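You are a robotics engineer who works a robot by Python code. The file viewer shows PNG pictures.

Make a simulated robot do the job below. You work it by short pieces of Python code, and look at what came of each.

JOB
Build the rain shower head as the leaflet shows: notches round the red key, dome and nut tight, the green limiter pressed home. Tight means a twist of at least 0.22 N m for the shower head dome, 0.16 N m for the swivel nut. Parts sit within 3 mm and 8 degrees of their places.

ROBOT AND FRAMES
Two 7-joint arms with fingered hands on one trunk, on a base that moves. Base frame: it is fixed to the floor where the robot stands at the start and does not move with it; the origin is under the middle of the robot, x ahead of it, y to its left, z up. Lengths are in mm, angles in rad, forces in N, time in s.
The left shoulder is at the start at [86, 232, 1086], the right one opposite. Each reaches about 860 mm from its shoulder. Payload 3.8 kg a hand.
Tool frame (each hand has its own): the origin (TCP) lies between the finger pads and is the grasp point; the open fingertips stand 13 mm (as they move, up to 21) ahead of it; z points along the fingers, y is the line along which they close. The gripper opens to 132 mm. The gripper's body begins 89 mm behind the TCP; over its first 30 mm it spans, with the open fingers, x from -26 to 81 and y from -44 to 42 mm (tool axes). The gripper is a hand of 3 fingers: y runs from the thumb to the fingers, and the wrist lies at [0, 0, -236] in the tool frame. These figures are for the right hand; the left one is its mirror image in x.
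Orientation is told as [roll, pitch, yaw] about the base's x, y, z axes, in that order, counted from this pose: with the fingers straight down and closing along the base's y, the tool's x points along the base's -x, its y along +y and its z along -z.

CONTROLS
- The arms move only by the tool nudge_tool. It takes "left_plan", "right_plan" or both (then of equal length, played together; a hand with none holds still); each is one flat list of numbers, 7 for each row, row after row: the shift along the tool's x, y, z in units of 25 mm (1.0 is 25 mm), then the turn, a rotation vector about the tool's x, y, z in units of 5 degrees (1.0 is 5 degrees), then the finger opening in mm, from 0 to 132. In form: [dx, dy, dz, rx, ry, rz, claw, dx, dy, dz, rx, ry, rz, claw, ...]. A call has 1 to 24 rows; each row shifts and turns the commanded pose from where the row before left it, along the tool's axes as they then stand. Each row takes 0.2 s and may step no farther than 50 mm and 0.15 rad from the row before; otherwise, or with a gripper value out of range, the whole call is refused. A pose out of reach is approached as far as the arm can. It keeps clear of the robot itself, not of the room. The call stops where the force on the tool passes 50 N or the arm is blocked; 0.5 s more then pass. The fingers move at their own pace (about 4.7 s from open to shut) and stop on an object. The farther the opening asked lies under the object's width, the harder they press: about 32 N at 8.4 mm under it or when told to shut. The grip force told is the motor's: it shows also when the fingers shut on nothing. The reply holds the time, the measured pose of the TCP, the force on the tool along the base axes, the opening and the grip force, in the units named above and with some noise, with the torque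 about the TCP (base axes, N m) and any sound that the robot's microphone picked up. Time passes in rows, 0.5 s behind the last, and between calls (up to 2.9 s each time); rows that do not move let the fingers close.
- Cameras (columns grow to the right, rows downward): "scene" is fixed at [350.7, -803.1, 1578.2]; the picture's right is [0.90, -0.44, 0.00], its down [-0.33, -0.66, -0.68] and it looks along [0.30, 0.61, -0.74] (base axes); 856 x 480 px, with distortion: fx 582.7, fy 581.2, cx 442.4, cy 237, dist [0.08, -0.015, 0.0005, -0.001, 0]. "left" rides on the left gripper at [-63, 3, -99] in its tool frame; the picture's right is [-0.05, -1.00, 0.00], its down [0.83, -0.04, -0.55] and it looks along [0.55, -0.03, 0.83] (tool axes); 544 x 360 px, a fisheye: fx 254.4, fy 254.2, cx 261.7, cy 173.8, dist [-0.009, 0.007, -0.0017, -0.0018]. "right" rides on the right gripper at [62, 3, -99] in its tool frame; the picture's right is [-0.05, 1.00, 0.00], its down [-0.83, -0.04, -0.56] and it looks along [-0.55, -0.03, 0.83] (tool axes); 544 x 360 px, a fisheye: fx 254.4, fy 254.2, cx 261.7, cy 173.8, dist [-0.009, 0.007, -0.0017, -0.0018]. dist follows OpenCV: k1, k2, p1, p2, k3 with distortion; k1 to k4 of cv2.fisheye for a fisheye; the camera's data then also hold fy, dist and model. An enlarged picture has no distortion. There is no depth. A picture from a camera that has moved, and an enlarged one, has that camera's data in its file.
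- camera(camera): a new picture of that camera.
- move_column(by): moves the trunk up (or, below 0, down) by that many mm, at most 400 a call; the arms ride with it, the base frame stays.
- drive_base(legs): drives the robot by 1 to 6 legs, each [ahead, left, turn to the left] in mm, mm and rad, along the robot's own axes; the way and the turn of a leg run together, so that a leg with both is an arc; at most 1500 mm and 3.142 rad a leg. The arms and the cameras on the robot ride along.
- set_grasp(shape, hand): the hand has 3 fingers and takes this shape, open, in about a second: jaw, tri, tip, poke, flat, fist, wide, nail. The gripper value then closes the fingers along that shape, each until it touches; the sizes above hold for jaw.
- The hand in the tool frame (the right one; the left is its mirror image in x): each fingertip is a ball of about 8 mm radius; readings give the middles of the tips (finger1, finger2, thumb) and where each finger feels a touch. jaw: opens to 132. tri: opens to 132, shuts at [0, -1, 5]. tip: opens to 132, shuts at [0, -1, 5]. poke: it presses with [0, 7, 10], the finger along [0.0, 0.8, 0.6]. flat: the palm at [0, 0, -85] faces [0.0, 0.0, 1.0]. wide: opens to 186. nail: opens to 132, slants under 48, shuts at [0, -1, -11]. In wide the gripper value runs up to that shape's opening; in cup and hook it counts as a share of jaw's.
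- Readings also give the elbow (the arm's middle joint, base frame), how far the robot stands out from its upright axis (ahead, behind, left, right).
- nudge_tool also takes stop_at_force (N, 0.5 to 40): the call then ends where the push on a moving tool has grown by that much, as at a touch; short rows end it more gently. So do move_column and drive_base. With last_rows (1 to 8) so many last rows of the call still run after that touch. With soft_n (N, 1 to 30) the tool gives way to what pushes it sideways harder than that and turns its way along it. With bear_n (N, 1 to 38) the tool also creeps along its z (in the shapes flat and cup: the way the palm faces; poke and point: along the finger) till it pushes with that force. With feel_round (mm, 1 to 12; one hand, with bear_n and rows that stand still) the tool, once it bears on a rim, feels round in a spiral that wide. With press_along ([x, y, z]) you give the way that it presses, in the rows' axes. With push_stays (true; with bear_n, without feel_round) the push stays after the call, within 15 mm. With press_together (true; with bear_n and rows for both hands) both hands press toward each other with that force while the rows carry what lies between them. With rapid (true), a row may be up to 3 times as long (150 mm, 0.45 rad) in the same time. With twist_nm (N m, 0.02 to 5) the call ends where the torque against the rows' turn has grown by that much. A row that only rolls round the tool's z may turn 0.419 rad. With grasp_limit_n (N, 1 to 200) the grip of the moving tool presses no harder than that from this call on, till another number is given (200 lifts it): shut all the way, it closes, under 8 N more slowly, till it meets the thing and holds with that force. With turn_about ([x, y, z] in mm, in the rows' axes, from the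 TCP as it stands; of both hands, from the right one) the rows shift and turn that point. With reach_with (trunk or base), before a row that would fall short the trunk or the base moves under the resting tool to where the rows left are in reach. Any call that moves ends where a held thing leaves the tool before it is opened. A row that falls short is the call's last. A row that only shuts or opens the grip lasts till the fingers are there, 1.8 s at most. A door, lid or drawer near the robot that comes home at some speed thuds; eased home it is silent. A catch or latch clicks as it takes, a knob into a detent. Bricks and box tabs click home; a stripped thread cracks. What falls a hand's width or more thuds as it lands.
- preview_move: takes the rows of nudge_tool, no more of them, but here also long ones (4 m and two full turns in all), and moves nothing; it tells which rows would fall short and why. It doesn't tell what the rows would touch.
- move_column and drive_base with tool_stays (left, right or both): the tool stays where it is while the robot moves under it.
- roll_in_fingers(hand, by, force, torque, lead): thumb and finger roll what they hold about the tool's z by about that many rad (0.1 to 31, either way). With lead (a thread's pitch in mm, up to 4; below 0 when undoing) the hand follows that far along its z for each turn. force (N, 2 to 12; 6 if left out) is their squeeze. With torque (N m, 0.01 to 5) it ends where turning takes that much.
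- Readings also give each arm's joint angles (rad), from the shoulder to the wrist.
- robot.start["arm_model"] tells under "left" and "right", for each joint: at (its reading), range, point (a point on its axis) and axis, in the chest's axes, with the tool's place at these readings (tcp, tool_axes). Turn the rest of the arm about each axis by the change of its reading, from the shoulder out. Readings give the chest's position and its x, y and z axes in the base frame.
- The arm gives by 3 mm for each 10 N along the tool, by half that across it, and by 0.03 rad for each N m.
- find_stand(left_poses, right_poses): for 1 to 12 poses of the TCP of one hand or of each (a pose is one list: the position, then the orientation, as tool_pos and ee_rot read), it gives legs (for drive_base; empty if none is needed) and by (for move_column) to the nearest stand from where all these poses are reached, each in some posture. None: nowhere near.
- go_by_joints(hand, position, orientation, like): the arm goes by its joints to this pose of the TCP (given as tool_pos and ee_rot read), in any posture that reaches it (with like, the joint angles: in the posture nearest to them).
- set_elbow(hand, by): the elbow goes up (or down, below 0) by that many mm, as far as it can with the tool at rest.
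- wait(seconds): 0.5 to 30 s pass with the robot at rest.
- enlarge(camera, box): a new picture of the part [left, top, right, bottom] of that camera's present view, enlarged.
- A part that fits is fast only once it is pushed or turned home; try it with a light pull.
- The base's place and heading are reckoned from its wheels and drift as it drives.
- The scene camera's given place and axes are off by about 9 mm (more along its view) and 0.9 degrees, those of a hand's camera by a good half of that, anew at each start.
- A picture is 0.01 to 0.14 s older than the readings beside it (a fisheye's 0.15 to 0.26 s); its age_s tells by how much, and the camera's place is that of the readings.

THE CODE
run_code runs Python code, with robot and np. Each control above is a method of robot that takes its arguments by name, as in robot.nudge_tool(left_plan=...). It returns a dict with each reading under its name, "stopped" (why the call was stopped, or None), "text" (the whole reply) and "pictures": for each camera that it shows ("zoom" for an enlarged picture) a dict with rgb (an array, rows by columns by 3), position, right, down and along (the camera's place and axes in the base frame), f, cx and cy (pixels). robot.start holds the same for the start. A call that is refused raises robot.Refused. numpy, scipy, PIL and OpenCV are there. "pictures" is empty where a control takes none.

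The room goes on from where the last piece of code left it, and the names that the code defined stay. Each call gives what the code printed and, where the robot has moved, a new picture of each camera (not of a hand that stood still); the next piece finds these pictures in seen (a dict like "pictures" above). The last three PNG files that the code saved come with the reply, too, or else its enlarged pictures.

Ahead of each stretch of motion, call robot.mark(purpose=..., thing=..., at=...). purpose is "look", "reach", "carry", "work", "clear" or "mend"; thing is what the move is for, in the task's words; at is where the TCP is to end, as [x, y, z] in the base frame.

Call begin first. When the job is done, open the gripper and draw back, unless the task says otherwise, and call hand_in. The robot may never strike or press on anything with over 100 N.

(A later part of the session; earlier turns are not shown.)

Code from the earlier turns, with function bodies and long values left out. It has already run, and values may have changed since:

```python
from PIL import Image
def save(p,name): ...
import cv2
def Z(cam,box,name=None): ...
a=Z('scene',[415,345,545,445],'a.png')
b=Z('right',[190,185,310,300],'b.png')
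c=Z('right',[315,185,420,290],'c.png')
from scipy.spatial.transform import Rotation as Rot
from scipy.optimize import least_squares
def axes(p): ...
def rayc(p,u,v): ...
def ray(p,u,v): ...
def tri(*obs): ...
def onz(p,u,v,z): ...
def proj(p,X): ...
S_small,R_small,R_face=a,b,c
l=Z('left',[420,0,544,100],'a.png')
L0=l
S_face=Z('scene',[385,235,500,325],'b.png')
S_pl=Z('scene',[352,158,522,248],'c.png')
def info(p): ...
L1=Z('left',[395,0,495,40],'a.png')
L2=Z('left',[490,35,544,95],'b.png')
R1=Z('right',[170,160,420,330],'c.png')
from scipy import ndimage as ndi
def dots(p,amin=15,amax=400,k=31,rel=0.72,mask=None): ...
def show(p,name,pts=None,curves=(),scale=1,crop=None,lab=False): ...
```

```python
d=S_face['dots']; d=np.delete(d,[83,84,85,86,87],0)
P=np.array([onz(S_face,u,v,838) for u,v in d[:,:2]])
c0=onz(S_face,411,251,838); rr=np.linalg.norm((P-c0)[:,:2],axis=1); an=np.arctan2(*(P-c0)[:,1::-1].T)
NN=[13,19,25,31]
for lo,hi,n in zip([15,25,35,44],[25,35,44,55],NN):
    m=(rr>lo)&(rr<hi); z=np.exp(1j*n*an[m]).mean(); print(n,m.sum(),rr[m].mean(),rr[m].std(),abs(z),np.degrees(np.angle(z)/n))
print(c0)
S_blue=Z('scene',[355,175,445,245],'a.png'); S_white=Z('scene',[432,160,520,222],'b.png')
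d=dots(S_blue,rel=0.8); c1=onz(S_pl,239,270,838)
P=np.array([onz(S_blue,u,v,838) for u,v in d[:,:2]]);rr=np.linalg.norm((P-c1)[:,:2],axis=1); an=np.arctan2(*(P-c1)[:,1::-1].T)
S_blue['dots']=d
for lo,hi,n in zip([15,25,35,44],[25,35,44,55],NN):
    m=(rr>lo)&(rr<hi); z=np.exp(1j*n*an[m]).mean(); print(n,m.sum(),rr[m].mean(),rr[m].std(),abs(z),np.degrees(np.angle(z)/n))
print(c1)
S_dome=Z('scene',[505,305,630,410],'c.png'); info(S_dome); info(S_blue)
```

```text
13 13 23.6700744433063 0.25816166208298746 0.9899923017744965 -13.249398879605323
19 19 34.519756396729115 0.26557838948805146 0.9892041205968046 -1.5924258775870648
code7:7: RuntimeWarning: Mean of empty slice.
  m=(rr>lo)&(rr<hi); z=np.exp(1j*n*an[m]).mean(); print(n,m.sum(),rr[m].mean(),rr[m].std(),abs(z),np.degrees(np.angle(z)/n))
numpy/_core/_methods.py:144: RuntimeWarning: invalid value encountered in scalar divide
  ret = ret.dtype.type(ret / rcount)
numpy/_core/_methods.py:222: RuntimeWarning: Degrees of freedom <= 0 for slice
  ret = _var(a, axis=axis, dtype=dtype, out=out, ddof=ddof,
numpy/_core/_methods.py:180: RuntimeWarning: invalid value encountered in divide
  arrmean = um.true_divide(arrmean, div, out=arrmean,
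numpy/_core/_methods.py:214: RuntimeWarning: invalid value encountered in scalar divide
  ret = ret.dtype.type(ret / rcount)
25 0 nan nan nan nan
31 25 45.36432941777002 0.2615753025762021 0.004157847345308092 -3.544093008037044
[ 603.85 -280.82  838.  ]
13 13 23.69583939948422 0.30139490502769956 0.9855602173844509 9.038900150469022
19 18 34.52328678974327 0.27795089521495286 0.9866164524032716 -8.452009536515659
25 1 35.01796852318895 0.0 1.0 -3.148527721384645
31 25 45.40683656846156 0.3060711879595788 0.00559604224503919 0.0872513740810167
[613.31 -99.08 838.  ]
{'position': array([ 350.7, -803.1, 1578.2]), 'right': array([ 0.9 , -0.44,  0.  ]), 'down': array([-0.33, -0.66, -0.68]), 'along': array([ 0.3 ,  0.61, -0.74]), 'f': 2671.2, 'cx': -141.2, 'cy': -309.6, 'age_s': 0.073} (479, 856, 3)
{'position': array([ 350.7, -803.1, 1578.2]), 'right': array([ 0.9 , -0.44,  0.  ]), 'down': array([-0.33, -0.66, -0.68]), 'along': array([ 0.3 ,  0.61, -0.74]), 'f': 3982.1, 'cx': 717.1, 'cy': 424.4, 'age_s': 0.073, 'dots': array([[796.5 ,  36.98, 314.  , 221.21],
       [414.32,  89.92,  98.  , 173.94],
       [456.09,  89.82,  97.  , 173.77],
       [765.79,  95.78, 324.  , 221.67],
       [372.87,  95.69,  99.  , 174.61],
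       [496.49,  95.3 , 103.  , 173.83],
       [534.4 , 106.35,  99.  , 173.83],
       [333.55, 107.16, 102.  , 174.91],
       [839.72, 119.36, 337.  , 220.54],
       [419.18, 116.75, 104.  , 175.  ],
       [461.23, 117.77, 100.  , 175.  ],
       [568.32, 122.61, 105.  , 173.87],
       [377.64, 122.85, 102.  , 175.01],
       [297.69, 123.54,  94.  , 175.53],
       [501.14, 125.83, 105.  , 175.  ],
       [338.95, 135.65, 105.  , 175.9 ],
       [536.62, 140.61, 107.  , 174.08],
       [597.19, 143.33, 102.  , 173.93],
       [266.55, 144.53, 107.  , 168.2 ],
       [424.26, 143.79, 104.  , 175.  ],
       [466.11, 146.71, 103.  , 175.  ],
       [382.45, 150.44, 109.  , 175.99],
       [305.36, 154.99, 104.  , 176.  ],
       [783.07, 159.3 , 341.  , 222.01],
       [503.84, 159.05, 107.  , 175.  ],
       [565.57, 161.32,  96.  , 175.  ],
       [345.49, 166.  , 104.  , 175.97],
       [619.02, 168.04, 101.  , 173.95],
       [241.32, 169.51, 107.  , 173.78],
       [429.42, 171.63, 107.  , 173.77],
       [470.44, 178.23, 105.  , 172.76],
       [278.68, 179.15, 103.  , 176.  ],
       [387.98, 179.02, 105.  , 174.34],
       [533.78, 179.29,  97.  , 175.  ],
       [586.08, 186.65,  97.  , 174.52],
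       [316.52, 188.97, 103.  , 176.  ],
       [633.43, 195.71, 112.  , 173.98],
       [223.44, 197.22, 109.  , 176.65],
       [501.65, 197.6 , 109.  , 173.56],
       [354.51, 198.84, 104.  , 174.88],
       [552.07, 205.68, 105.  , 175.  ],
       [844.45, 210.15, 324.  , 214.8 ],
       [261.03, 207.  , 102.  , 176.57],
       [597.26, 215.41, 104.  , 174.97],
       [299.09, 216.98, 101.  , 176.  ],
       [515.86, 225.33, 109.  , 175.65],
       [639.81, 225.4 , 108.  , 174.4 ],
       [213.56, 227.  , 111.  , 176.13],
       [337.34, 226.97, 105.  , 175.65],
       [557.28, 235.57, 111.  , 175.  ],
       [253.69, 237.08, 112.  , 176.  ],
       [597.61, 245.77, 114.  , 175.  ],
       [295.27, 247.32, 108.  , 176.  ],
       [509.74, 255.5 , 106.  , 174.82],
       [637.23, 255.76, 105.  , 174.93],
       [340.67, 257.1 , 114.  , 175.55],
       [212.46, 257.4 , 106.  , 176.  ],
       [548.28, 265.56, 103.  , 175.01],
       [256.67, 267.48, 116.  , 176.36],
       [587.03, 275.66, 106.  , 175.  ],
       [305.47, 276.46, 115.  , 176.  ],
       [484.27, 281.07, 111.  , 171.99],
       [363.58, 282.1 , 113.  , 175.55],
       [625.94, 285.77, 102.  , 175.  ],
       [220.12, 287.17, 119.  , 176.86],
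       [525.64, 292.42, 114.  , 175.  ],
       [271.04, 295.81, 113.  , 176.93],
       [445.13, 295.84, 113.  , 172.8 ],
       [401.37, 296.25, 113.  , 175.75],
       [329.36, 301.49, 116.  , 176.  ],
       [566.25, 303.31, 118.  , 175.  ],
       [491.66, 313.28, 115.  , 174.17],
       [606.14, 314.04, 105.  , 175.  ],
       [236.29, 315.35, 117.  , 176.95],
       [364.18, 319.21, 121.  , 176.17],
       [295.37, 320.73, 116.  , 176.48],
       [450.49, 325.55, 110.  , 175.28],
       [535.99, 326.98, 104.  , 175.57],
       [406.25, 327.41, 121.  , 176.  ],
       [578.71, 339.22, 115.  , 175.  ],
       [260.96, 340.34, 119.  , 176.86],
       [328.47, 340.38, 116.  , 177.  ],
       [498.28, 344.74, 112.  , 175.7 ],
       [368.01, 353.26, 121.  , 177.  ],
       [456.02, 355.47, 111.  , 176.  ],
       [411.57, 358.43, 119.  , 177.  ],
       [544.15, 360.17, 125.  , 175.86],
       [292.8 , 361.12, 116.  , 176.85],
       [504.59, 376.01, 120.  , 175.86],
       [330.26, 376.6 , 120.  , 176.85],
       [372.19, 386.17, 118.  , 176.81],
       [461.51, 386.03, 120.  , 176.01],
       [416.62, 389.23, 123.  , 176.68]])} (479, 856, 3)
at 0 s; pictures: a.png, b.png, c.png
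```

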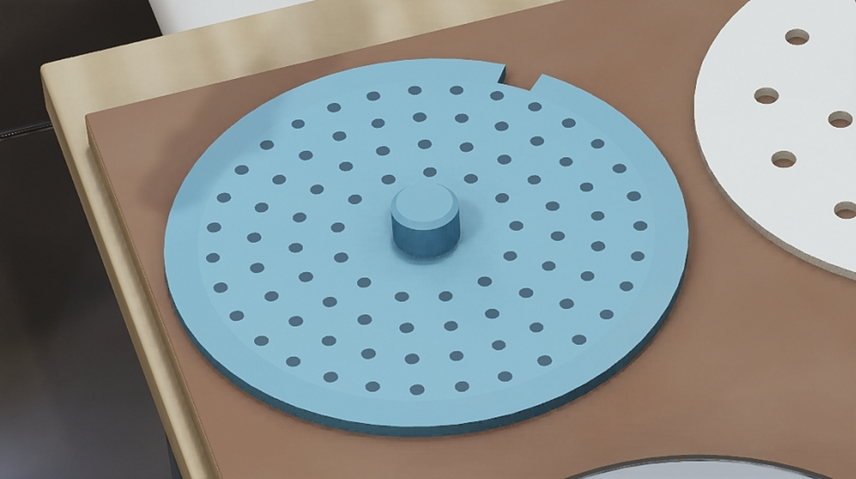

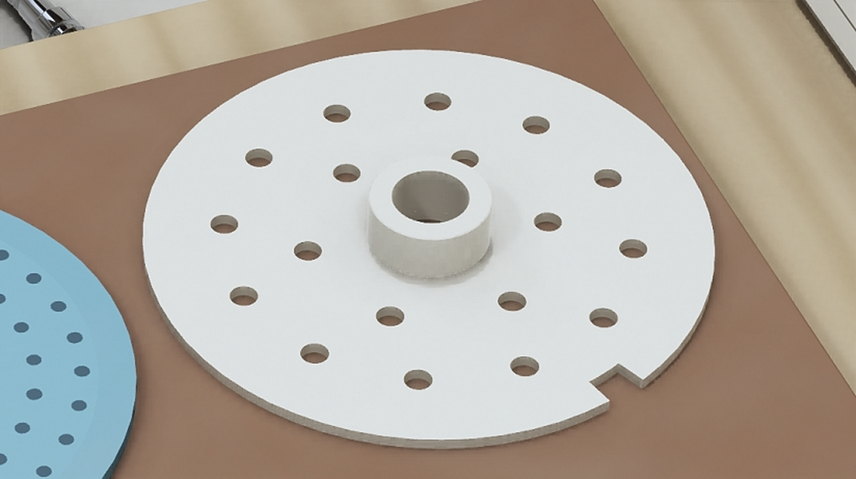

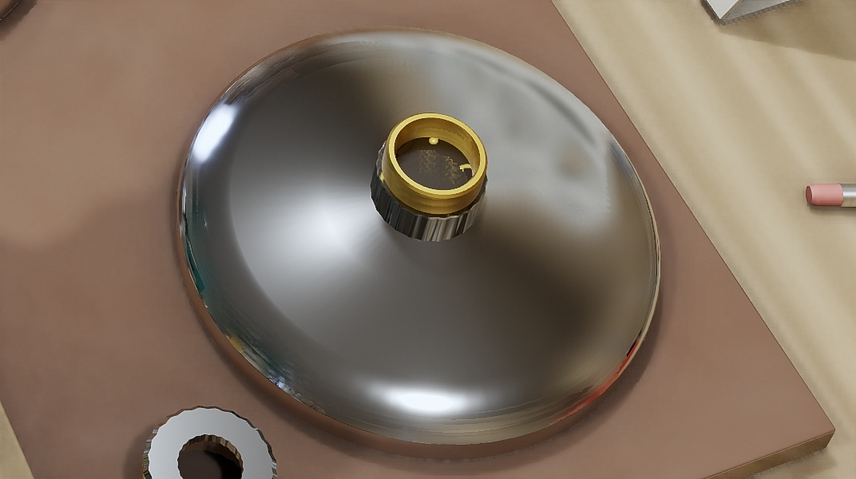

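```python
def info(p): print({k:v for k,v in p.items() if k not in('rgb','dots')},p['rgb'].shape)
PAR={}; PRI={}; OBS=[]
def addpar(n,v,sig=None,mu=None):
    PAR[n]=np.atleast_1d(np.array(v,float))
    if sig is not None: PRI[n]=(PAR[n].copy() if mu is None else np.array(mu,float),np.array(sig,float))
addpar('scene',np.zeros(6),[7,7,12]+[0.012]*3)
addpar('right',np.zeros(6),[4,4,6]+[0.007]*3)
addpar('left',np.zeros(6),[4,4,6]+[0.007]*3)
def campose(p,P=None):
    P=P or PAR
    c=P[p['cam']]
    if '_R' not in p: p['_R']=axes(p)
    R=p['_R']; o=np.array(p['position'],float)+R@c[:3]; R=R@Rot.from_rotvec(c[3:]).as_matrix()
    if p.get('shot') in P:
        s=P[p['shot']]; o=o+s[:3]; R=Rot.from_rotvec(s[3:]).as_matrix()@R
    if p.get('epoch') in P:
        e=P[p['epoch']]; Rz=Rot.from_rotvec([0,0,e[2]]).as_matrix(); o=Rz@o+[e[0],e[1],0]; R=Rz@R
    return o,R
def C(p):
    o,R=campose(p); q={k:v for k,v in p.items() if k!='_R'}; q.update(position=o,right=R[:,0],down=R[:,1],along=R[:,2]); return q
def rays(p,uv): return np.array([rayc(p,u,v) for u,v in np.atleast_2d(uv)[:,:2]])
def obs_pts(p,uv,fn,sig,tag):
    D=rays(p,uv)
    def f(P):
        o,R=campose(p,P); X=(np.atleast_2d(fn(P))-o)@R
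        return (np.cross(X,D)/sig).ravel()
    OBS.append((tag,f,sig))
def solve(free=None,verbose=True,loss='soft_l1'):
    names=[n for n in PAR if free is None or n in free]; idx=np.cumsum([0]+[len(PAR[n]) for n in names])
    def un(x):
        P=dict(PAR); P.update({n:x[idx[i]:idx[i+1]] for i,n in enumerate(names)}); return P
    def F(x):
        P=un(x); r=np.concatenate([f(P) for t,f,s in OBS]); r=np.sign(r)*np.sqrt(8*(np.sqrt(1+r*r/4)-1))
        return np.concatenate([r]+[(P[n]-PRI[n][0])/PRI[n][1] for n in names if n in PRI])
    s=least_squares(F,np.concatenate([PAR[n] for n in names]),x_scale='jac',max_nfev=25)
    PAR.update({n:v.copy() for n,v in un(s.x).items()})
    global SD
    cov=np.linalg.pinv(s.jac.T@s.jac,hermitian=True); sd=np.sqrt(np.diag(cov)); SD={n:sd[idx[i]:idx[i+1]] for i,n in enumerate(names)}
    if verbose:
        print('cost',s.cost,' '.join('%s:%.2f'%(t,np.sqrt(np.mean(f(PAR)**2))*sg) for t,f,sg in OBS))
def rep(*ns):
    for n in ns:
        v=PAR[n].copy(); s=SD.get(n,v*0).copy()
        if len(v)==6: v[3:]*=57.3; s[3:]*=57.3
        print(n,v,'+-',s)
for p in (S_small,S_face,S_pl,S_blue,S_white,S_dome): p['cam']='scene'
for p in (R_small,R_face,R1): p['cam']='right'; p['epoch']='ep0'; p['shot']='r0'
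for p in (L0,L1,L2): p['cam']='left'; p['epoch']='ep0'
d=S_face['dots'][:83]; P_=np.array([onz(S_face,u,v,838) for u,v in d[:,:2]]); rr=np.linalg.norm((P_-c0)[:,:2],axis=1); an=np.arctan2(*(P_-c0)[:,1::-1].T)
R0=[23.7,34.5,45.4,56.2]; ph=[np.angle(np.exp(1j*n*an[abs(rr-r)<4]).mean())/n for n,r in zip(NN,R0)]
addpar('rad',R0); addpar('ph',ph); addpar('face',[*c0,0],[1e3,1e3,1e3,1e-5]); addpar('blue',[*c1,np.radians(49.98)])
RI=np.concatenate([[i]*n for i,n in enumerate(NN)]); AI=np.concatenate([np.arange(n)*2*np.pi/n for n in NN])
def pat(P,n):
    q=P[n]; a=AI+P['ph'][RI]+q[3]; r=P['rad'][RI]
    return np.c_[q[0]+r*np.cos(a),q[1]+r*np.sin(a),np.full(len(a),q[2])]
def match(p,n,d=None,tol=1.5,shift=16,patf=pat):
    d=p['dots'] if d is None else d
    q=C(p); M=patf(PAR,n); X=np.array([onz(q,u,v,M[0,2]) for u,v in d[:,:2]])[:,:2]
    from scipy.spatial import cKDTree
    T=cKDTree(M[:,:2]); best=None
    for dx in np.arange(-shift,shift+.1,0.7):
        for dy in np.arange(-shift,shift+.1,0.7):
            sc=np.exp(-T.query(X+[dx,dy])[0]**2/2/1.3**2).sum()
            if best is None or sc>best[0]: best=(sc,dx,dy)
    Y=X+best[1:]
    for t in (3,2,tol*0.7,tol*0.4):
        ds,ii=T.query(Y); m=ds<t
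        H,_=cv2.findHomography(X[m],M[ii[m],:2],0); Y=cv2.perspectiveTransform(X[None],H)[0]
    ds,ii=T.query(Y); m=ds<tol*0.2
    print('match',n,p['cam'],np.array(best),m.sum(),ds[m].mean())
    return d[m,:2],ii[m]
def obs_pat(p,n,tag,sig=0.25,patf=pat,**k):
    uv,ii=match(p,n,patf=patf,**k); obs_pts(p,uv,lambda P:patf(P,n)[ii],sig,tag)
obs_pat(S_face,'face','Sface'); obs_pat(R_face,'face','Rface'); obs_pat(L0,'face','Lface'); obs_pat(S_blue,'blue','Sblue'); obs_pat(L0,'blue','Lblue')
def obs_lm(n,*os_,sig=0.4):
    if n not in PAR: addpar(n,tri(*[(C(p),u,v) for p,u,v in os_])[0])
    for p,u,v in os_: obs_pts(p,[u,v],lambda P:P[n][:3],sig,n+'_'+p['cam'][0])
obs_lm('seal',(S_small,265.5,86),(R_small,421,129),(L0,451,413))
obs_lm('ball',(S_small,331,188),(R_small,271,177))
obs_lm('lim',(S_small,396,385),(R_small,129,126))
obs_lm('nut',(S_small,619,297),(R_small,150,252))
obs_lm('rackA',(S_small,172,68),(R_small,490,58))
obs_lm('rackB',(S_small,306,26),(R_small,474,150),(L0,428,373))
obs_lm('dome',(S_dome,437,152),(R_small,289,470))
obs_lm('matC',(S_dome,834,429),(R_small,78,468))
solve(); rep(*PAR)
```

```text
match face scene [84.89 -0.6   0.1 ] 85 0.07816050483381484
match face right [ 19.42 -16.    -9.  ] 78 0.047798195566757636
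match face left [ 67.77  -2.   -13.9 ] 82 0.04839758777088378
match blue scene [83.61 -0.6   0.1 ] 88 0.041411659575878945
match blue left [54.97 -3.4  -9.7 ] 62 0.040567181926040675
cost 17.08204837826487 Sface:0.04 Rface:0.02 Lface:0.03 Sblue:0.03 Lblue:0.02 seal_s:0.13 seal_r:0.21 seal_l:0.13 ball_s:0.11 ball_r:0.11 lim_s:0.03 lim_r:0.03 nut_s:0.05 nut_r:0.05 rackA_s:0.09 rackA_r:0.09 rackB_s:0.31 rackB_r:0.35 rackB_l:0.23 dome_s:0.20 dome_r:0.19 matC_s:0.03 matC_r:0.03
scene [-1.02 -1.   -8.81  0.17  0.34  0.27] +- [3.83 3.14 7.31 0.06 0.17 0.18]
right [ 1.54 -0.42 11.42  0.46 -0.04 -0.18] +- [3.18 3.1  3.37 0.07 0.15 0.2 ]
left [ 1.07  3.71 -3.94  0.46  0.09  0.14] +- [3.63 3.27 3.43 0.07 0.14 0.2 ]
rad [24.07 35.11 46.14 57.14] +- [0.23 0.33 0.44 0.54]
ph [-0.24 -0.03  0.07 -0.07] +- [0. 0. 0. 0.]
face [ 610.76 -277.01  835.29    0.  ] +- [3.46 2.85 4.34 0.  ]
blue [621.41 -93.43 836.28   0.87] +- [3.66 3.28 4.33 0.  ]
seal [ 547.58 -424.85  854.61] +- [3.19 3.16 4.24]
ball [ 541.79 -475.65  881.27] +- [3.23 3.42 4.13]
lim [ 535.81 -525.29  860.51] +- [3.25 3.71 4.24]
nut [ 604.53 -528.76  855.96] +- [3.54 3.8  4.27]
rackA [ 529.55 -398.8   838.71] +- [3.15 3.05 4.4 ]
rackB [ 571.8  -404.1   840.19] +- [3.29 3.1  4.33]
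dome [ 713.11 -481.7   881.02] +- [4.15 3.68 4.13]
matC [ 789.4  -595.59  832.04] +- [4.75 4.51 4.43]
at 0 s; pictures: none, as the robot has not moved
```

```python
def circ(c,r,a=None):
    a=np.radians(np.arange(0,360,4) if a is None else a)
    return np.c_[c[0]+r*np.cos(a),c[1]+r*np.sin(a),np.full(len(a),c[2])]
def edges(p,c,r,a=None,w=5,sign=0,smooth=0.8,thr=4,q=None):
    q=q or C(p); a=np.arange(0,360,5) if a is None else np.array(a)
    U=proj(q,circ(c,r,a)); U2=proj(q,circ(c,r,a+0.5)); U3=proj(q,circ(c,r+.1,a))
    t=U2-U; n=np.c_[t[:,1],-t[:,0]]; n/=np.linalg.norm(n,axis=1)[:,None]; n*=np.sign(((U3-U)*n).sum(1))[:,None]
    im=ndi.gaussian_filter(p['rgb'].astype(float),(smooth,smooth,0)); s=np.arange(-w,w+.01,0.25); out=[]
    for u,nn in zip(U,n):
        xy=u+s[:,None]*nn
        if xy.min()<1 or xy[:,0].max()>im.shape[1]-2 or xy[:,1].max()>im.shape[0]-2: continue
        pr=np.array([ndi.map_coordinates(im[...,k],xy[:,::-1].T,order=1) for k in range(3)])
        g=ndi.gaussian_filter1d(pr,2,axis=1,order=1,mode='nearest')*4
        m=np.linalg.norm(g,axis=0) if sign==0 else sign*g.mean(0)
        i=np.argmax(m)
        if m[i]<thr or i in(0,len(s)-1): continue
        out.append(xy[i])
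    return np.array(out)
def fitc(p,uv,c,r,free='zr',q=None):
    q=q or C(p); D=rays(p,uv)@axes(q).T; o=q['position']; x0=np.array([*c,r],float); ii=['xyzr'.index(k) for k in free]
    def F(x):
        y=x0.copy(); y[ii]=x; X=o+D*((y[2]-o[2])/D[:,2:]); return np.linalg.norm(X[:,:2]-y[:2],axis=1)-y[3]
    s=least_squares(F,x0[ii],loss='cauchy',f_scale=0.15); y=x0.copy(); y[ii]=s.x
    return y,np.median(abs(s.fun))
def autoc(p,c,r,free='zr',a=None,ws=(6,3,2),sign=0,name='',**k):
    y=np.array([*c,r],float)
    for w in ws:
        uv=edges(p,y[:3],y[3],a,w,sign,**k); y,e=fitc(p,uv,y[:3],y[3],free)
    print(name,y,'med err %.2f'%e,len(uv)); return y,uv
def manc(p,uv,c,r,free='zr',a=None,name='',ws=(3,2),**k):
    y,e=fitc(p,np.array(uv,float),c,r,free); return autoc(p,y[:3],y[3],free,a,ws,name=name,**k)
B=PAR['blue'][:3];Fc=PAR['face'][:3]
y1,u1=manc(S_blue,[(164,250),(689,232),(425,58),(425,427)],B,70,name='blue rim')
y2,u2=manc(S_blue,[(398,203),(453,203),(425,223)],B+[0,0,13],8,name='blue knob top')
y3,u3=manc(S_blue,[(391,207),(460,205),(425,231)],B+[0,0,13],9,name='blue knob chamfer',a=np.arange(170,330,5))
y4,u4=manc(S_blue,[(425,436),(250,395),(620,372)],B,70,name='blue bottom',a=np.arange(190,310,5))
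show(S_blue,'a.png',curves=[proj(C(S_blue),circ(y[:3],y[3])) for y in (y1,y2,y3,y4)],scale=1.5)
def polar(X,c): d=X-c; return np.array([np.hypot(d[0],d[1]),np.degrees(np.arctan2(d[1],d[0])),X[2]])
print('blue notch',[polar(onz(C(S_blue),u,v,y1[2]),B) for u,v in [(506,64),(497,82),(531,91),(542,74)]])
w1,_=manc(S_white,[(143,240),(715,250),(425,50),(430,440)],[760,-115,B[2]],70,'xyr',name='white rim')
w2,_=manc(S_white,[(392,196),(469,196),(430,171),(430,222)],w1[:3]+[0,0,15],10,name='white hub in')
w3,_=manc(S_white,[(369,198),(492,198),(430,239)],w1[:3]+[0,0,15],15,name='white hub out',a=np.arange(160,320,5))
w4,_=manc(S_white,[(430,449),(250,407),(690,328)],w1[:3],70,name='white bottom',a=np.arange(180,300,5))
print('white notch',[polar(onz(C(S_white),u,v,w1[2]),w1[:3]) for u,v in [(609,401),(590,381),(620,363),(643,381)]])
show(S_white,'b.png',curves=[proj(C(S_white),circ(y[:3],y[3])) for y in (w1,w2,w3,w4)],scale=1.5)
S_key=Z('scene',[460,255,495,285]); S_key['cam']='scene'; info(S_key); show(S_key,'c.png',scale=4,crop=(300,140,560,340))
```

```text
blue rim [621.41 -93.43 836.24  70.03] med err 0.01 70
blue knob top [621.41 -93.43 848.2    7.49] med err 0.02 58
blue knob chamfer [621.41 -93.43 846.64   8.97] med err 0.01 32
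blue bottom [621.41 -93.43 834.14  71.7 ] med err 0.09 24
blue notch [array([ 70.18,  47.59, 836.24]), array([ 62.42,  47.73, 836.24]), array([ 62.28,  38.3 , 836.24]), array([ 69.81,  38.6 , 836.24])]
white rim [ 770.19 -112.12  836.28   69.99] med err 0.01 70
white hub in [ 770.19 -112.12  849.3     9.41] med err 0.00 72
white hub out [ 770.19 -112.12  848.8    14.88] med err 0.01 32
white bottom [ 770.19 -112.12  833.07   69.76] med err 0.03 23
white notch [array([ 70.18, -81.45, 836.28]), array([ 62.35, -80.93, 836.28]), array([ 62.56, -72.02, 836.28]), array([ 70.44, -72.6 , 836.28])]
{'position': array([ 350.7, -803.1, 1578.2]), 'right': array([ 0.9 , -0.44,  0.  ]), 'down': array([-0.33, -0.66, -0.68]), 'along': array([ 0.3 ,  0.61, -0.74]), 'f': 9217.3, 'cx': -127.2, 'cy': -283.1, 'age_s': 0.073, 'cam': 'scene'} (479, 856, 3)
at 0 s; pictures: a.png, b.png, c.png
```

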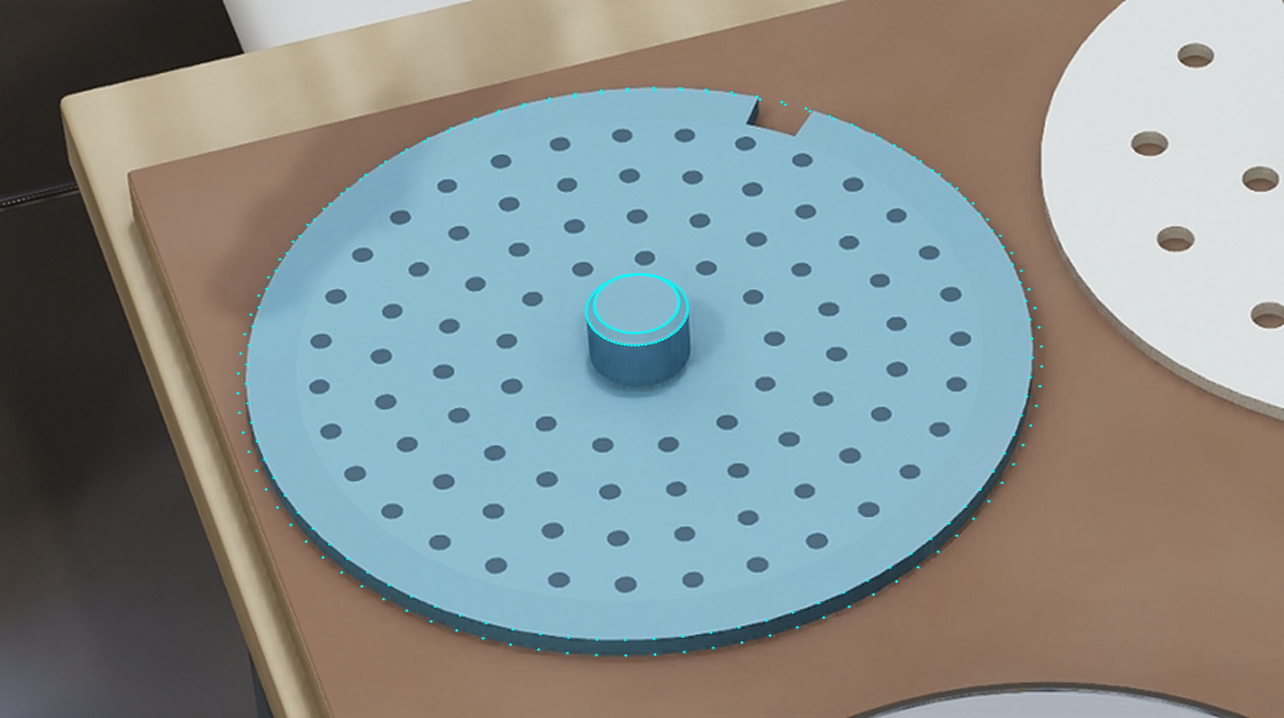

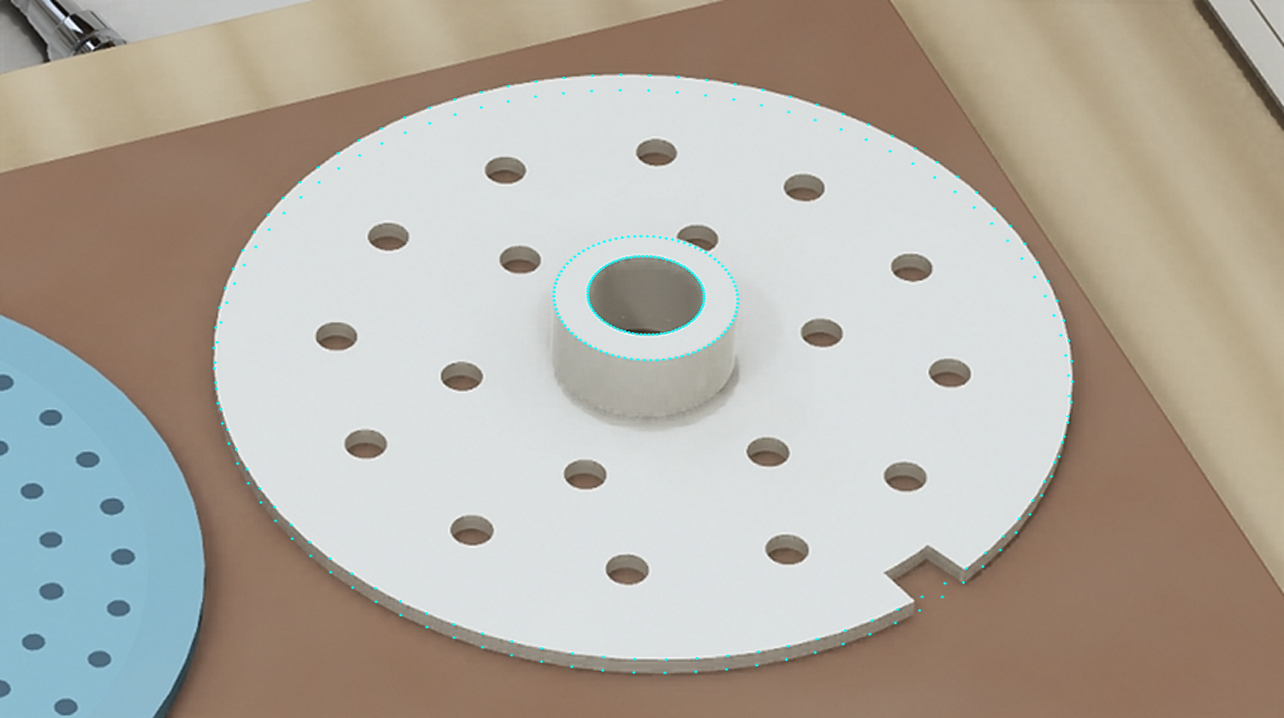

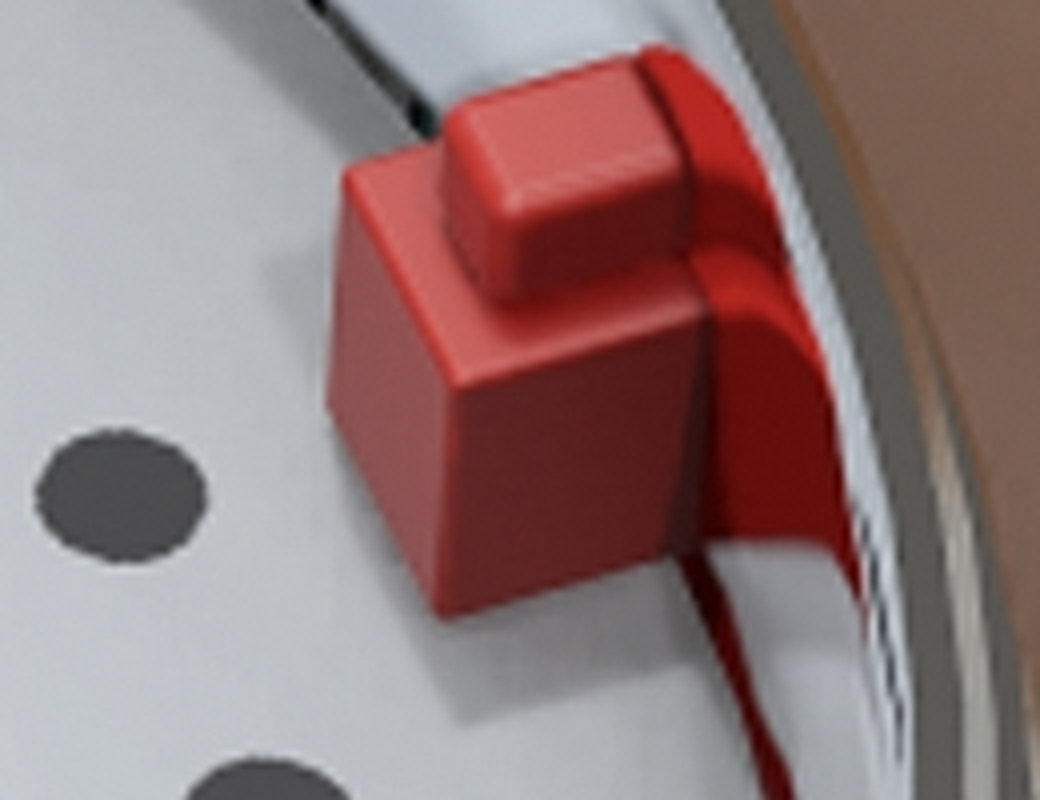

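```python
kk=lambda u,v:((u+.5)/4-.5+300,(v+.5)/4-.5+140)
print('key foot',[polar(onz(C(S_key),*kk(u,v),Fc[2]),Fc) for u,v in [(326,410),(443,620),(695,552)]])
for z in (11,12,13): print(z,[polar(onz(C(S_key),*kk(u,v),Fc[2]+z),Fc) for u,v in [(345,170),(458,388)]])
f1,_=manc(S_face,[(410,38),(183,255),(648,240),(410,405)],Fc+[0,0,16],71,name='ring top in',a=np.arange(-10,150,4))
f2,_=manc(S_face,[(410,34),(200,143),(640,160)],Fc+[0,0,16],73,name='ring top out',a=np.arange(-10,150,4),ws=(2,1.5))
f3,_=manc(S_face,[(410,79),(200,197),(600,155)],Fc,71,'r',name='ring floor',a=np.arange(20,140,4))
show(S_face,'a.png',curves=[proj(C(S_face),circ(y[:3],y[3])) for y in (f1,f2,f3)],scale=1.5)
D0=PAR['dome']
d1,_=manc(S_dome,[(395,152),(480,152),(437,118),(437,190)],D0,13,'xyr',name='dome collar in',sign=1)
d2,_=manc(S_dome,[(388,152),(487,152),(437,112)],D0,15,'xyr',name='dome collar out',a=np.arange(-20,150,4))
d3,_=manc(S_dome,[(180,230),(661,260),(420,444),(400,29)],d1[:3]-[0,0,36],76,name='dome rim',ws=(2,2))
d4,_=manc(S_dome,[(371,190),(429,241),(488,185)],d1[:3]-[0,0,20],18,name='neck foot',a=np.arange(160,320,5))
show(S_dome,'b.png',curves=[proj(C(S_dome),circ(y[:3],y[3],np.arange(0,360,8))) for y in (d1,d2,d3,d4)],scale=2,crop=(150,10,700,479))
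s1,_=manc(S_small,[(248,86),(283,86),(265,71),(265,101)],PAR['seal'],5,'xyr',name='seal in')
s2,_=manc(S_small,[(225,88),(306,86),(265,51)],s1[:3],12,'r',name='seal out',a=np.arange(-20,150,4))
b1,_=manc(S_small,[(306,189),(356,189),(331,167),(331,211)],PAR['ball'],7,'xyr',name='ball in',a=np.arange(-50,180,4))
b2,_=manc(S_small,[(299,189),(363,189),(331,161)],b1[:3],9,'r',name='ball out',a=np.arange(-20,150,4))
g1,_=manc(S_small,[(374,385),(419,385),(396,364),(396,406)],PAR['lim'],6,'xyr',name='lim in')
g2,_=manc(S_small,[(364,388),(429,385),(396,355)],g1[:3],9,'r',name='lim out',a=np.arange(-20,150,4))
n1,_=manc(S_small,[(584,297),(653,297),(619,265),(619,329)],PAR['nut'],10,'xyr',name='nut in')
n2,_=manc(S_small,[(546,305),(691,305)],n1[:3]-[0,0,2],20,'r',name='nut out',a=np.r_[-40:0:2,140:170:2])
show(S_small,'c.png',curves=[proj(C(S_small),circ(y[:3],y[3],np.arange(0,360,12))) for y in (s1,s2,b1,b2,g1,g2,n1,n2)],scale=2.4,crop=(160,20,720,479))
```

```text
key foot [array([ 63.36,  -3.44, 835.29]), array([ 63.58, -10.34, 835.29]), array([ 70.65, -10.08, 835.29])]
11 [array([ 62.99,  -4.25, 846.29]), array([ 63.11, -11.35, 846.29])]
12 [array([ 62.61,  -4.93, 847.29]), array([ 62.82, -12.06, 847.29])]
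13 [array([ 62.23,  -5.61, 848.29]), array([ 62.54, -12.77, 848.29])]
ring top in [ 610.76 -277.01  853.94   71.38] med err 0.10 40
ring top out [ 610.76 -277.01  853.65   73.14] med err 0.01 40
ring floor [ 610.76 -277.01  835.29   70.79] med err 0.01 30
dome collar in [ 713.03 -481.61  881.02   13.17] med err 0.00 72
dome collar out [ 712.96 -481.57  881.02   14.76] med err 0.02 43
dome rim [ 713.03 -481.61  841.09   76.58] med err 0.12 67
neck foot [ 713.03 -481.61  863.62   18.58] med err 0.25 21
seal in [ 547.67 -425.01  854.61    4.95] med err 0.01 72
seal out [ 547.67 -425.01  854.61   11.91] med err 0.08 43
ball in [ 541.94 -475.71  881.27    6.71] med err 0.01 58
ball out [ 541.94 -475.71  881.27    8.24] med err 0.00 43
lim in [ 535.89 -525.26  860.51    6.  ] med err 0.00 72
lim out [ 535.89 -525.26  860.51    8.33] med err 0.00 43
nut in [ 604.35 -528.65  855.96    9.55] med err 0.07 72
nut out [ 604.35 -528.65  853.96   19.52] med err 0.17 34
at 0 s; pictures: a.png, b.png, c.png
```

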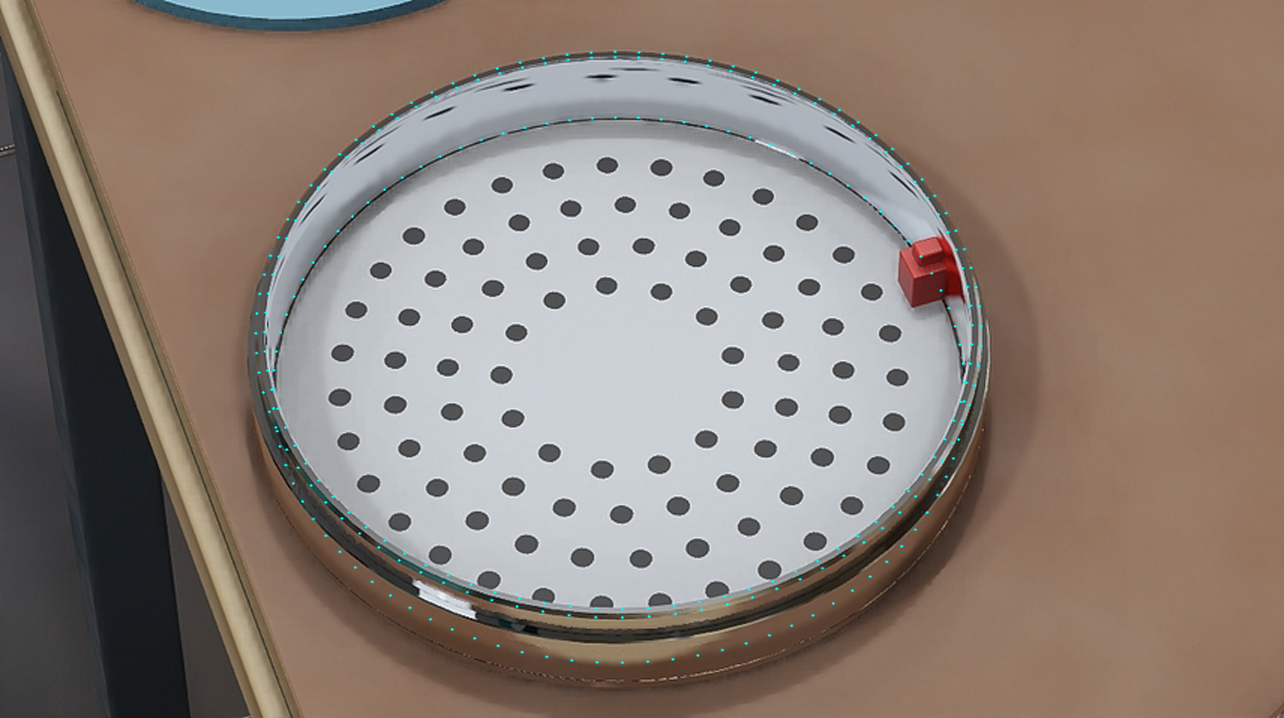

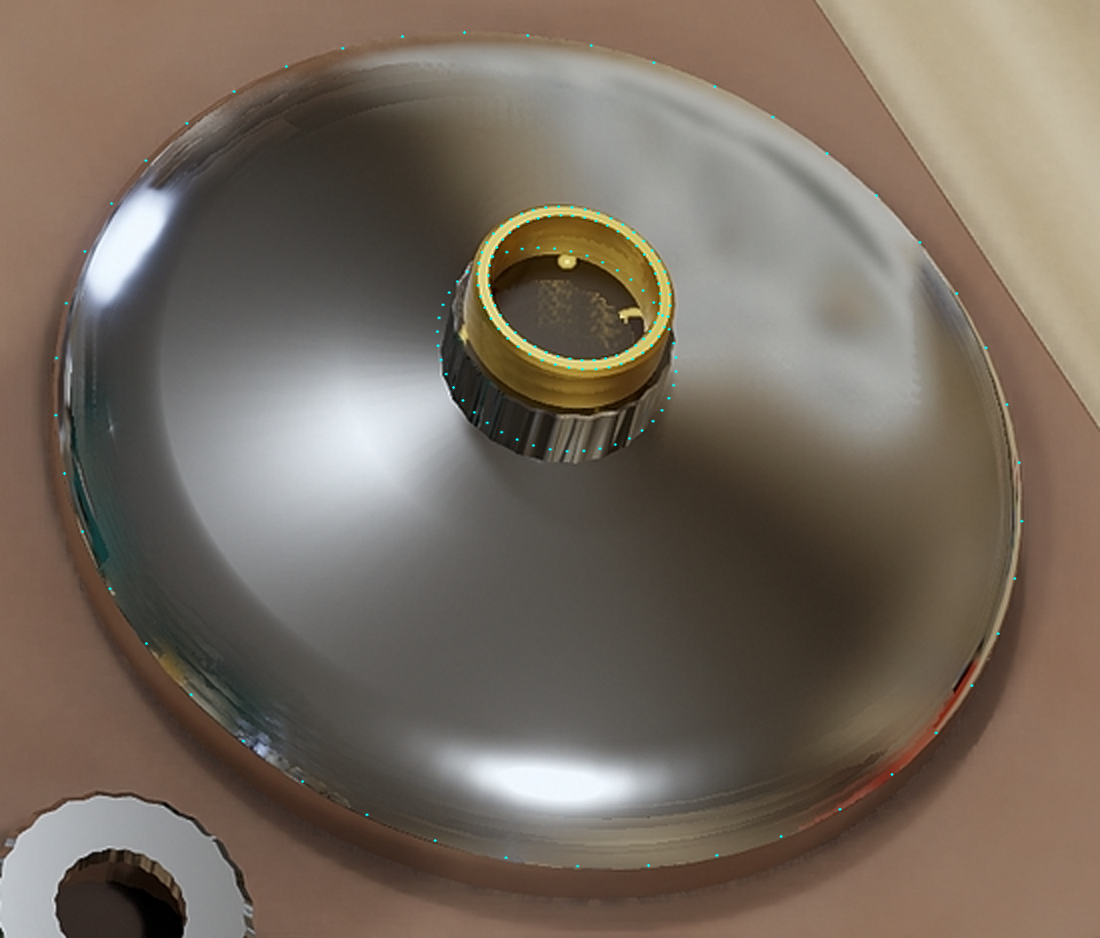

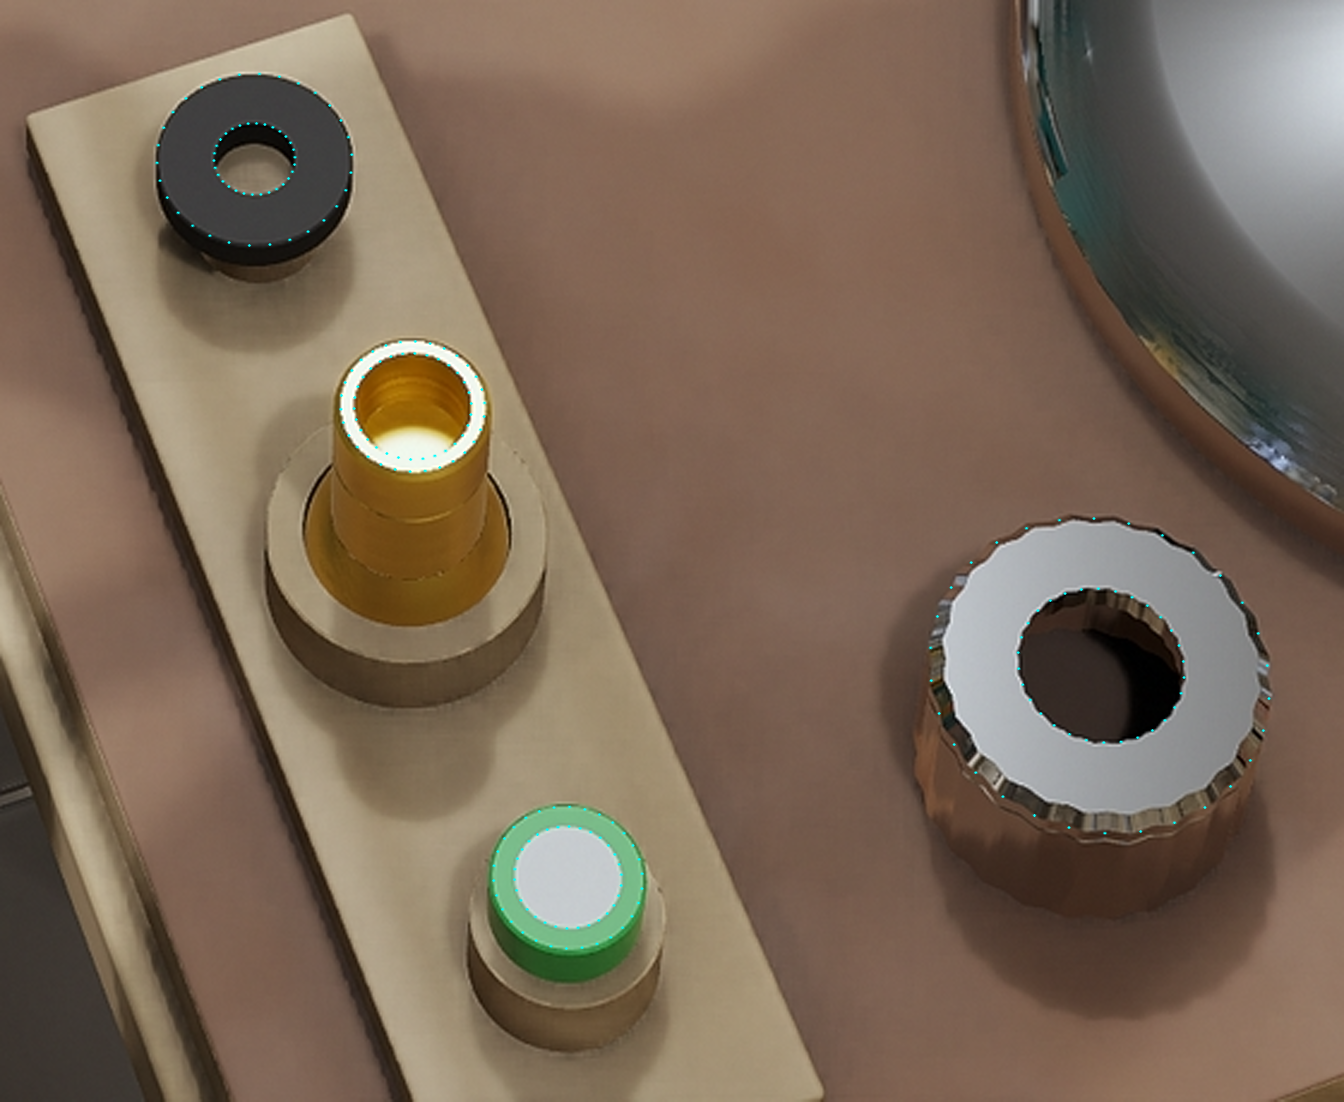

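```python
rad=np.radians
poses=[[621,-93,850,0,0,rad(20)],[611,-277,850,0,0,rad(-30)],[770,-112,850,0,0,rad(-45)],[770,-112,900,0,0,rad(-45)],[713,-482,870,0,0,rad(60)],[713,-482,930,0,0,rad(60)],[536,-525,860,0,0,rad(-60)],[611,-277,980,0,0,rad(-60)],[611,-277,880,0,0,rad(110)],[611,-277,880,0,0,rad(-170)]]
print(robot.find_stand(right_poses=poses)['text'])
r=robot.camera(camera='right'); print(r.keys(), r['text']); info(r['pictures']['right'])
RD=np.diag([-1.,1,-1])
def Rtool(rpy): return Rot.from_euler('xyz',rpy).as_matrix()@RD
AM=robot.start['arm_model']['right']
def fk(q,chp,cha):
    T=np.eye(4); pts=[]
    for i in range(7):
        p=np.array(AM['point'][i]); a=np.array(AM['axis'][i]); a/=np.linalg.norm(a)
        pts.append(T[:3,:3]@p+T[:3,3])
        R=Rot.from_rotvec(a*(q[i]-AM['at'][i])).as_matrix(); M=np.eye(4); M[:3,:3]=R; M[:3,3]=p-R@p; T=T@M
    A=np.array(cha).T; chp=np.array(chp)
    return chp+A@(T[:3,:3]@AM['tcp']+T[:3,3]),A@T[:3,:3]@np.array(AM['tool_axes']).T,[chp+A@p for p in pts]
st=robot.start
print(fk(st['right_joint angles'],st['chest position'],st['chest axes']))
lo,hi=np.array(AM['range']).T
def ik(pos,yaw,q0,chp,cha=st['chest axes']):
    Rt=Rtool([0,0,yaw])
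    def F(q):
        p,R,_=fk(q,chp,cha); return np.r_[p-pos,200*Rot.from_matrix(R@Rt.T).as_rotvec(),0.5*(q-q0)[:6]]
    s=least_squares(F,np.clip(q0,lo+.01,hi-.01),bounds=(lo,hi)); return s.x,np.linalg.norm(s.fun[:6])
for dx,dy in ((120,0),(140,0)):
    q=np.array(st['right_joint angles']); chp=np.array(st['chest position'])+[dx,dy,0]
    for ps in poses[:8]:
        q,e=ik(np.array(ps[:3]),ps[5],q,chp); print(dx,ps[:3],round(np.degrees(ps[5])),q,'%.1f'%e,fk(q,chp,st['chest axes'])[2][3])
```

```text
legs: [[225.0, 0.0, 0.0], [0.0, 0.0, 0.262]]
by: 0.0
dict_keys(['stopped', 'text', 'taken', 'pictures']) taken
{'position': array([ 291.4, -445.6, 1135. ]), 'right': array([ 0.05,  1.  , -0.  ]), 'down': array([ 0.83, -0.04,  0.56]), 'along': array([ 0.55, -0.03, -0.83]), 'f': 254.4, 'cx': 261.7, 'cy': 173.8, 'fy': 254.2, 'dist': array([-0.01,  0.01, -0.  , -0.  ]), 'model': 'fisheye', 'age_s': 0.215} (360, 544, 3)
(array([ 354.  , -450.75, 1035.79]), array([[-1., -0., -0.],
       [-0.,  1., -0.],
       [ 0., -0., -1.]]), [array([  60.46, -174.2 , 1059.1 ]), array([  57.66, -243.1 , 1060.89]), array([  65.46, -337.79, 1078.98]), array([ 108.74, -553.85, 1136.19]), array([ 193.69, -538.78, 1186.18]), array([ 354.37, -450.76, 1272.08]), array([ 354.3 , -450.78, 1217.11])])
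120 [621, -93, 850] 20 [-1.04  2.57  1.57  1.89  1.72 -1.15 -0.77] 59.0 [ 426.78 -424.38 1143.79]
120 [611, -277, 850] -30 [-1.06  2.39  1.5   1.75  1.78 -1.35 -0.24] 0.0 [ 388.56 -467.62 1146.83]
120 [770, -112, 850] -45 [-1.1   2.57  1.57  1.6   1.71 -0.98  0.08] 113.3 [ 427.32 -427.51 1132.12]
120 [770, -112, 900] -45 [-1.    2.57  1.57  1.57  1.78 -1.07  0.06] 108.7 [ 426.08 -422.44 1151.24]
120 [713, -482, 870] 60 [-1.15  2.52  1.48  0.78  1.91 -1.48 -2.65] 0.0 [ 417.03 -443.13 1123.13]
120 [713, -482, 930] 60 [-1.03  2.52  1.49  0.71  1.89 -1.61 -2.68] 0.0 [ 418.51 -435.11 1144.72]
120 [536, -525, 860] -60 [-1.11  1.88  1.4   1.65  1.83 -1.34 -0.36] 0.0 [ 243.52 -545.06 1155.65]
120 [611, -277, 980] -60 [-0.82  2.37  1.57  1.65  1.93 -1.64  0.24] 0.0 [ 377.59 -461.69 1186.4 ]
140 [621, -93, 850] 20 [-1.03  2.57  1.57  1.93  1.72 -1.17 -0.73] 52.6 [ 446.66 -423.97 1145.35]
140 [611, -277, 850] -30 [-1.05  2.34  1.5   1.84  1.77 -1.34 -0.19] 0.0 [ 397.61 -477.02 1149.02]
140 [770, -112, 850] -45 [-1.09  2.57  1.57  1.63  1.72 -1.02  0.1 ] 103.2 [ 447.29 -427.11 1133.6 ]
140 [770, -112, 900] -45 [-0.99  2.57  1.57  1.6   1.79 -1.1   0.09] 98.7 [ 445.84 -421.92 1153.22]
140 [713, -482, 870] 60 [-1.13  2.42  1.46  0.96  1.9  -1.45 -2.58] 0.0 [ 415.66 -464.64 1132.32]
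140 [713, -482, 930] 60 [-1.01  2.42  1.48  0.9   1.89 -1.59 -2.6 ] 0.0 [ 415.23 -459.35 1151.77]
140 [536, -525, 860] -60 [-1.1   1.81  1.38  1.72  1.81 -1.34 -0.34] 0.0 [ 243.92 -549.06 1156.13]
140 [611, -277, 980] -60 [-0.8   2.32  1.57  1.73  1.94 -1.63  0.28] 0.0 [ 385.81 -471.76 1187.29]
at 0 s; pictures: scene
```

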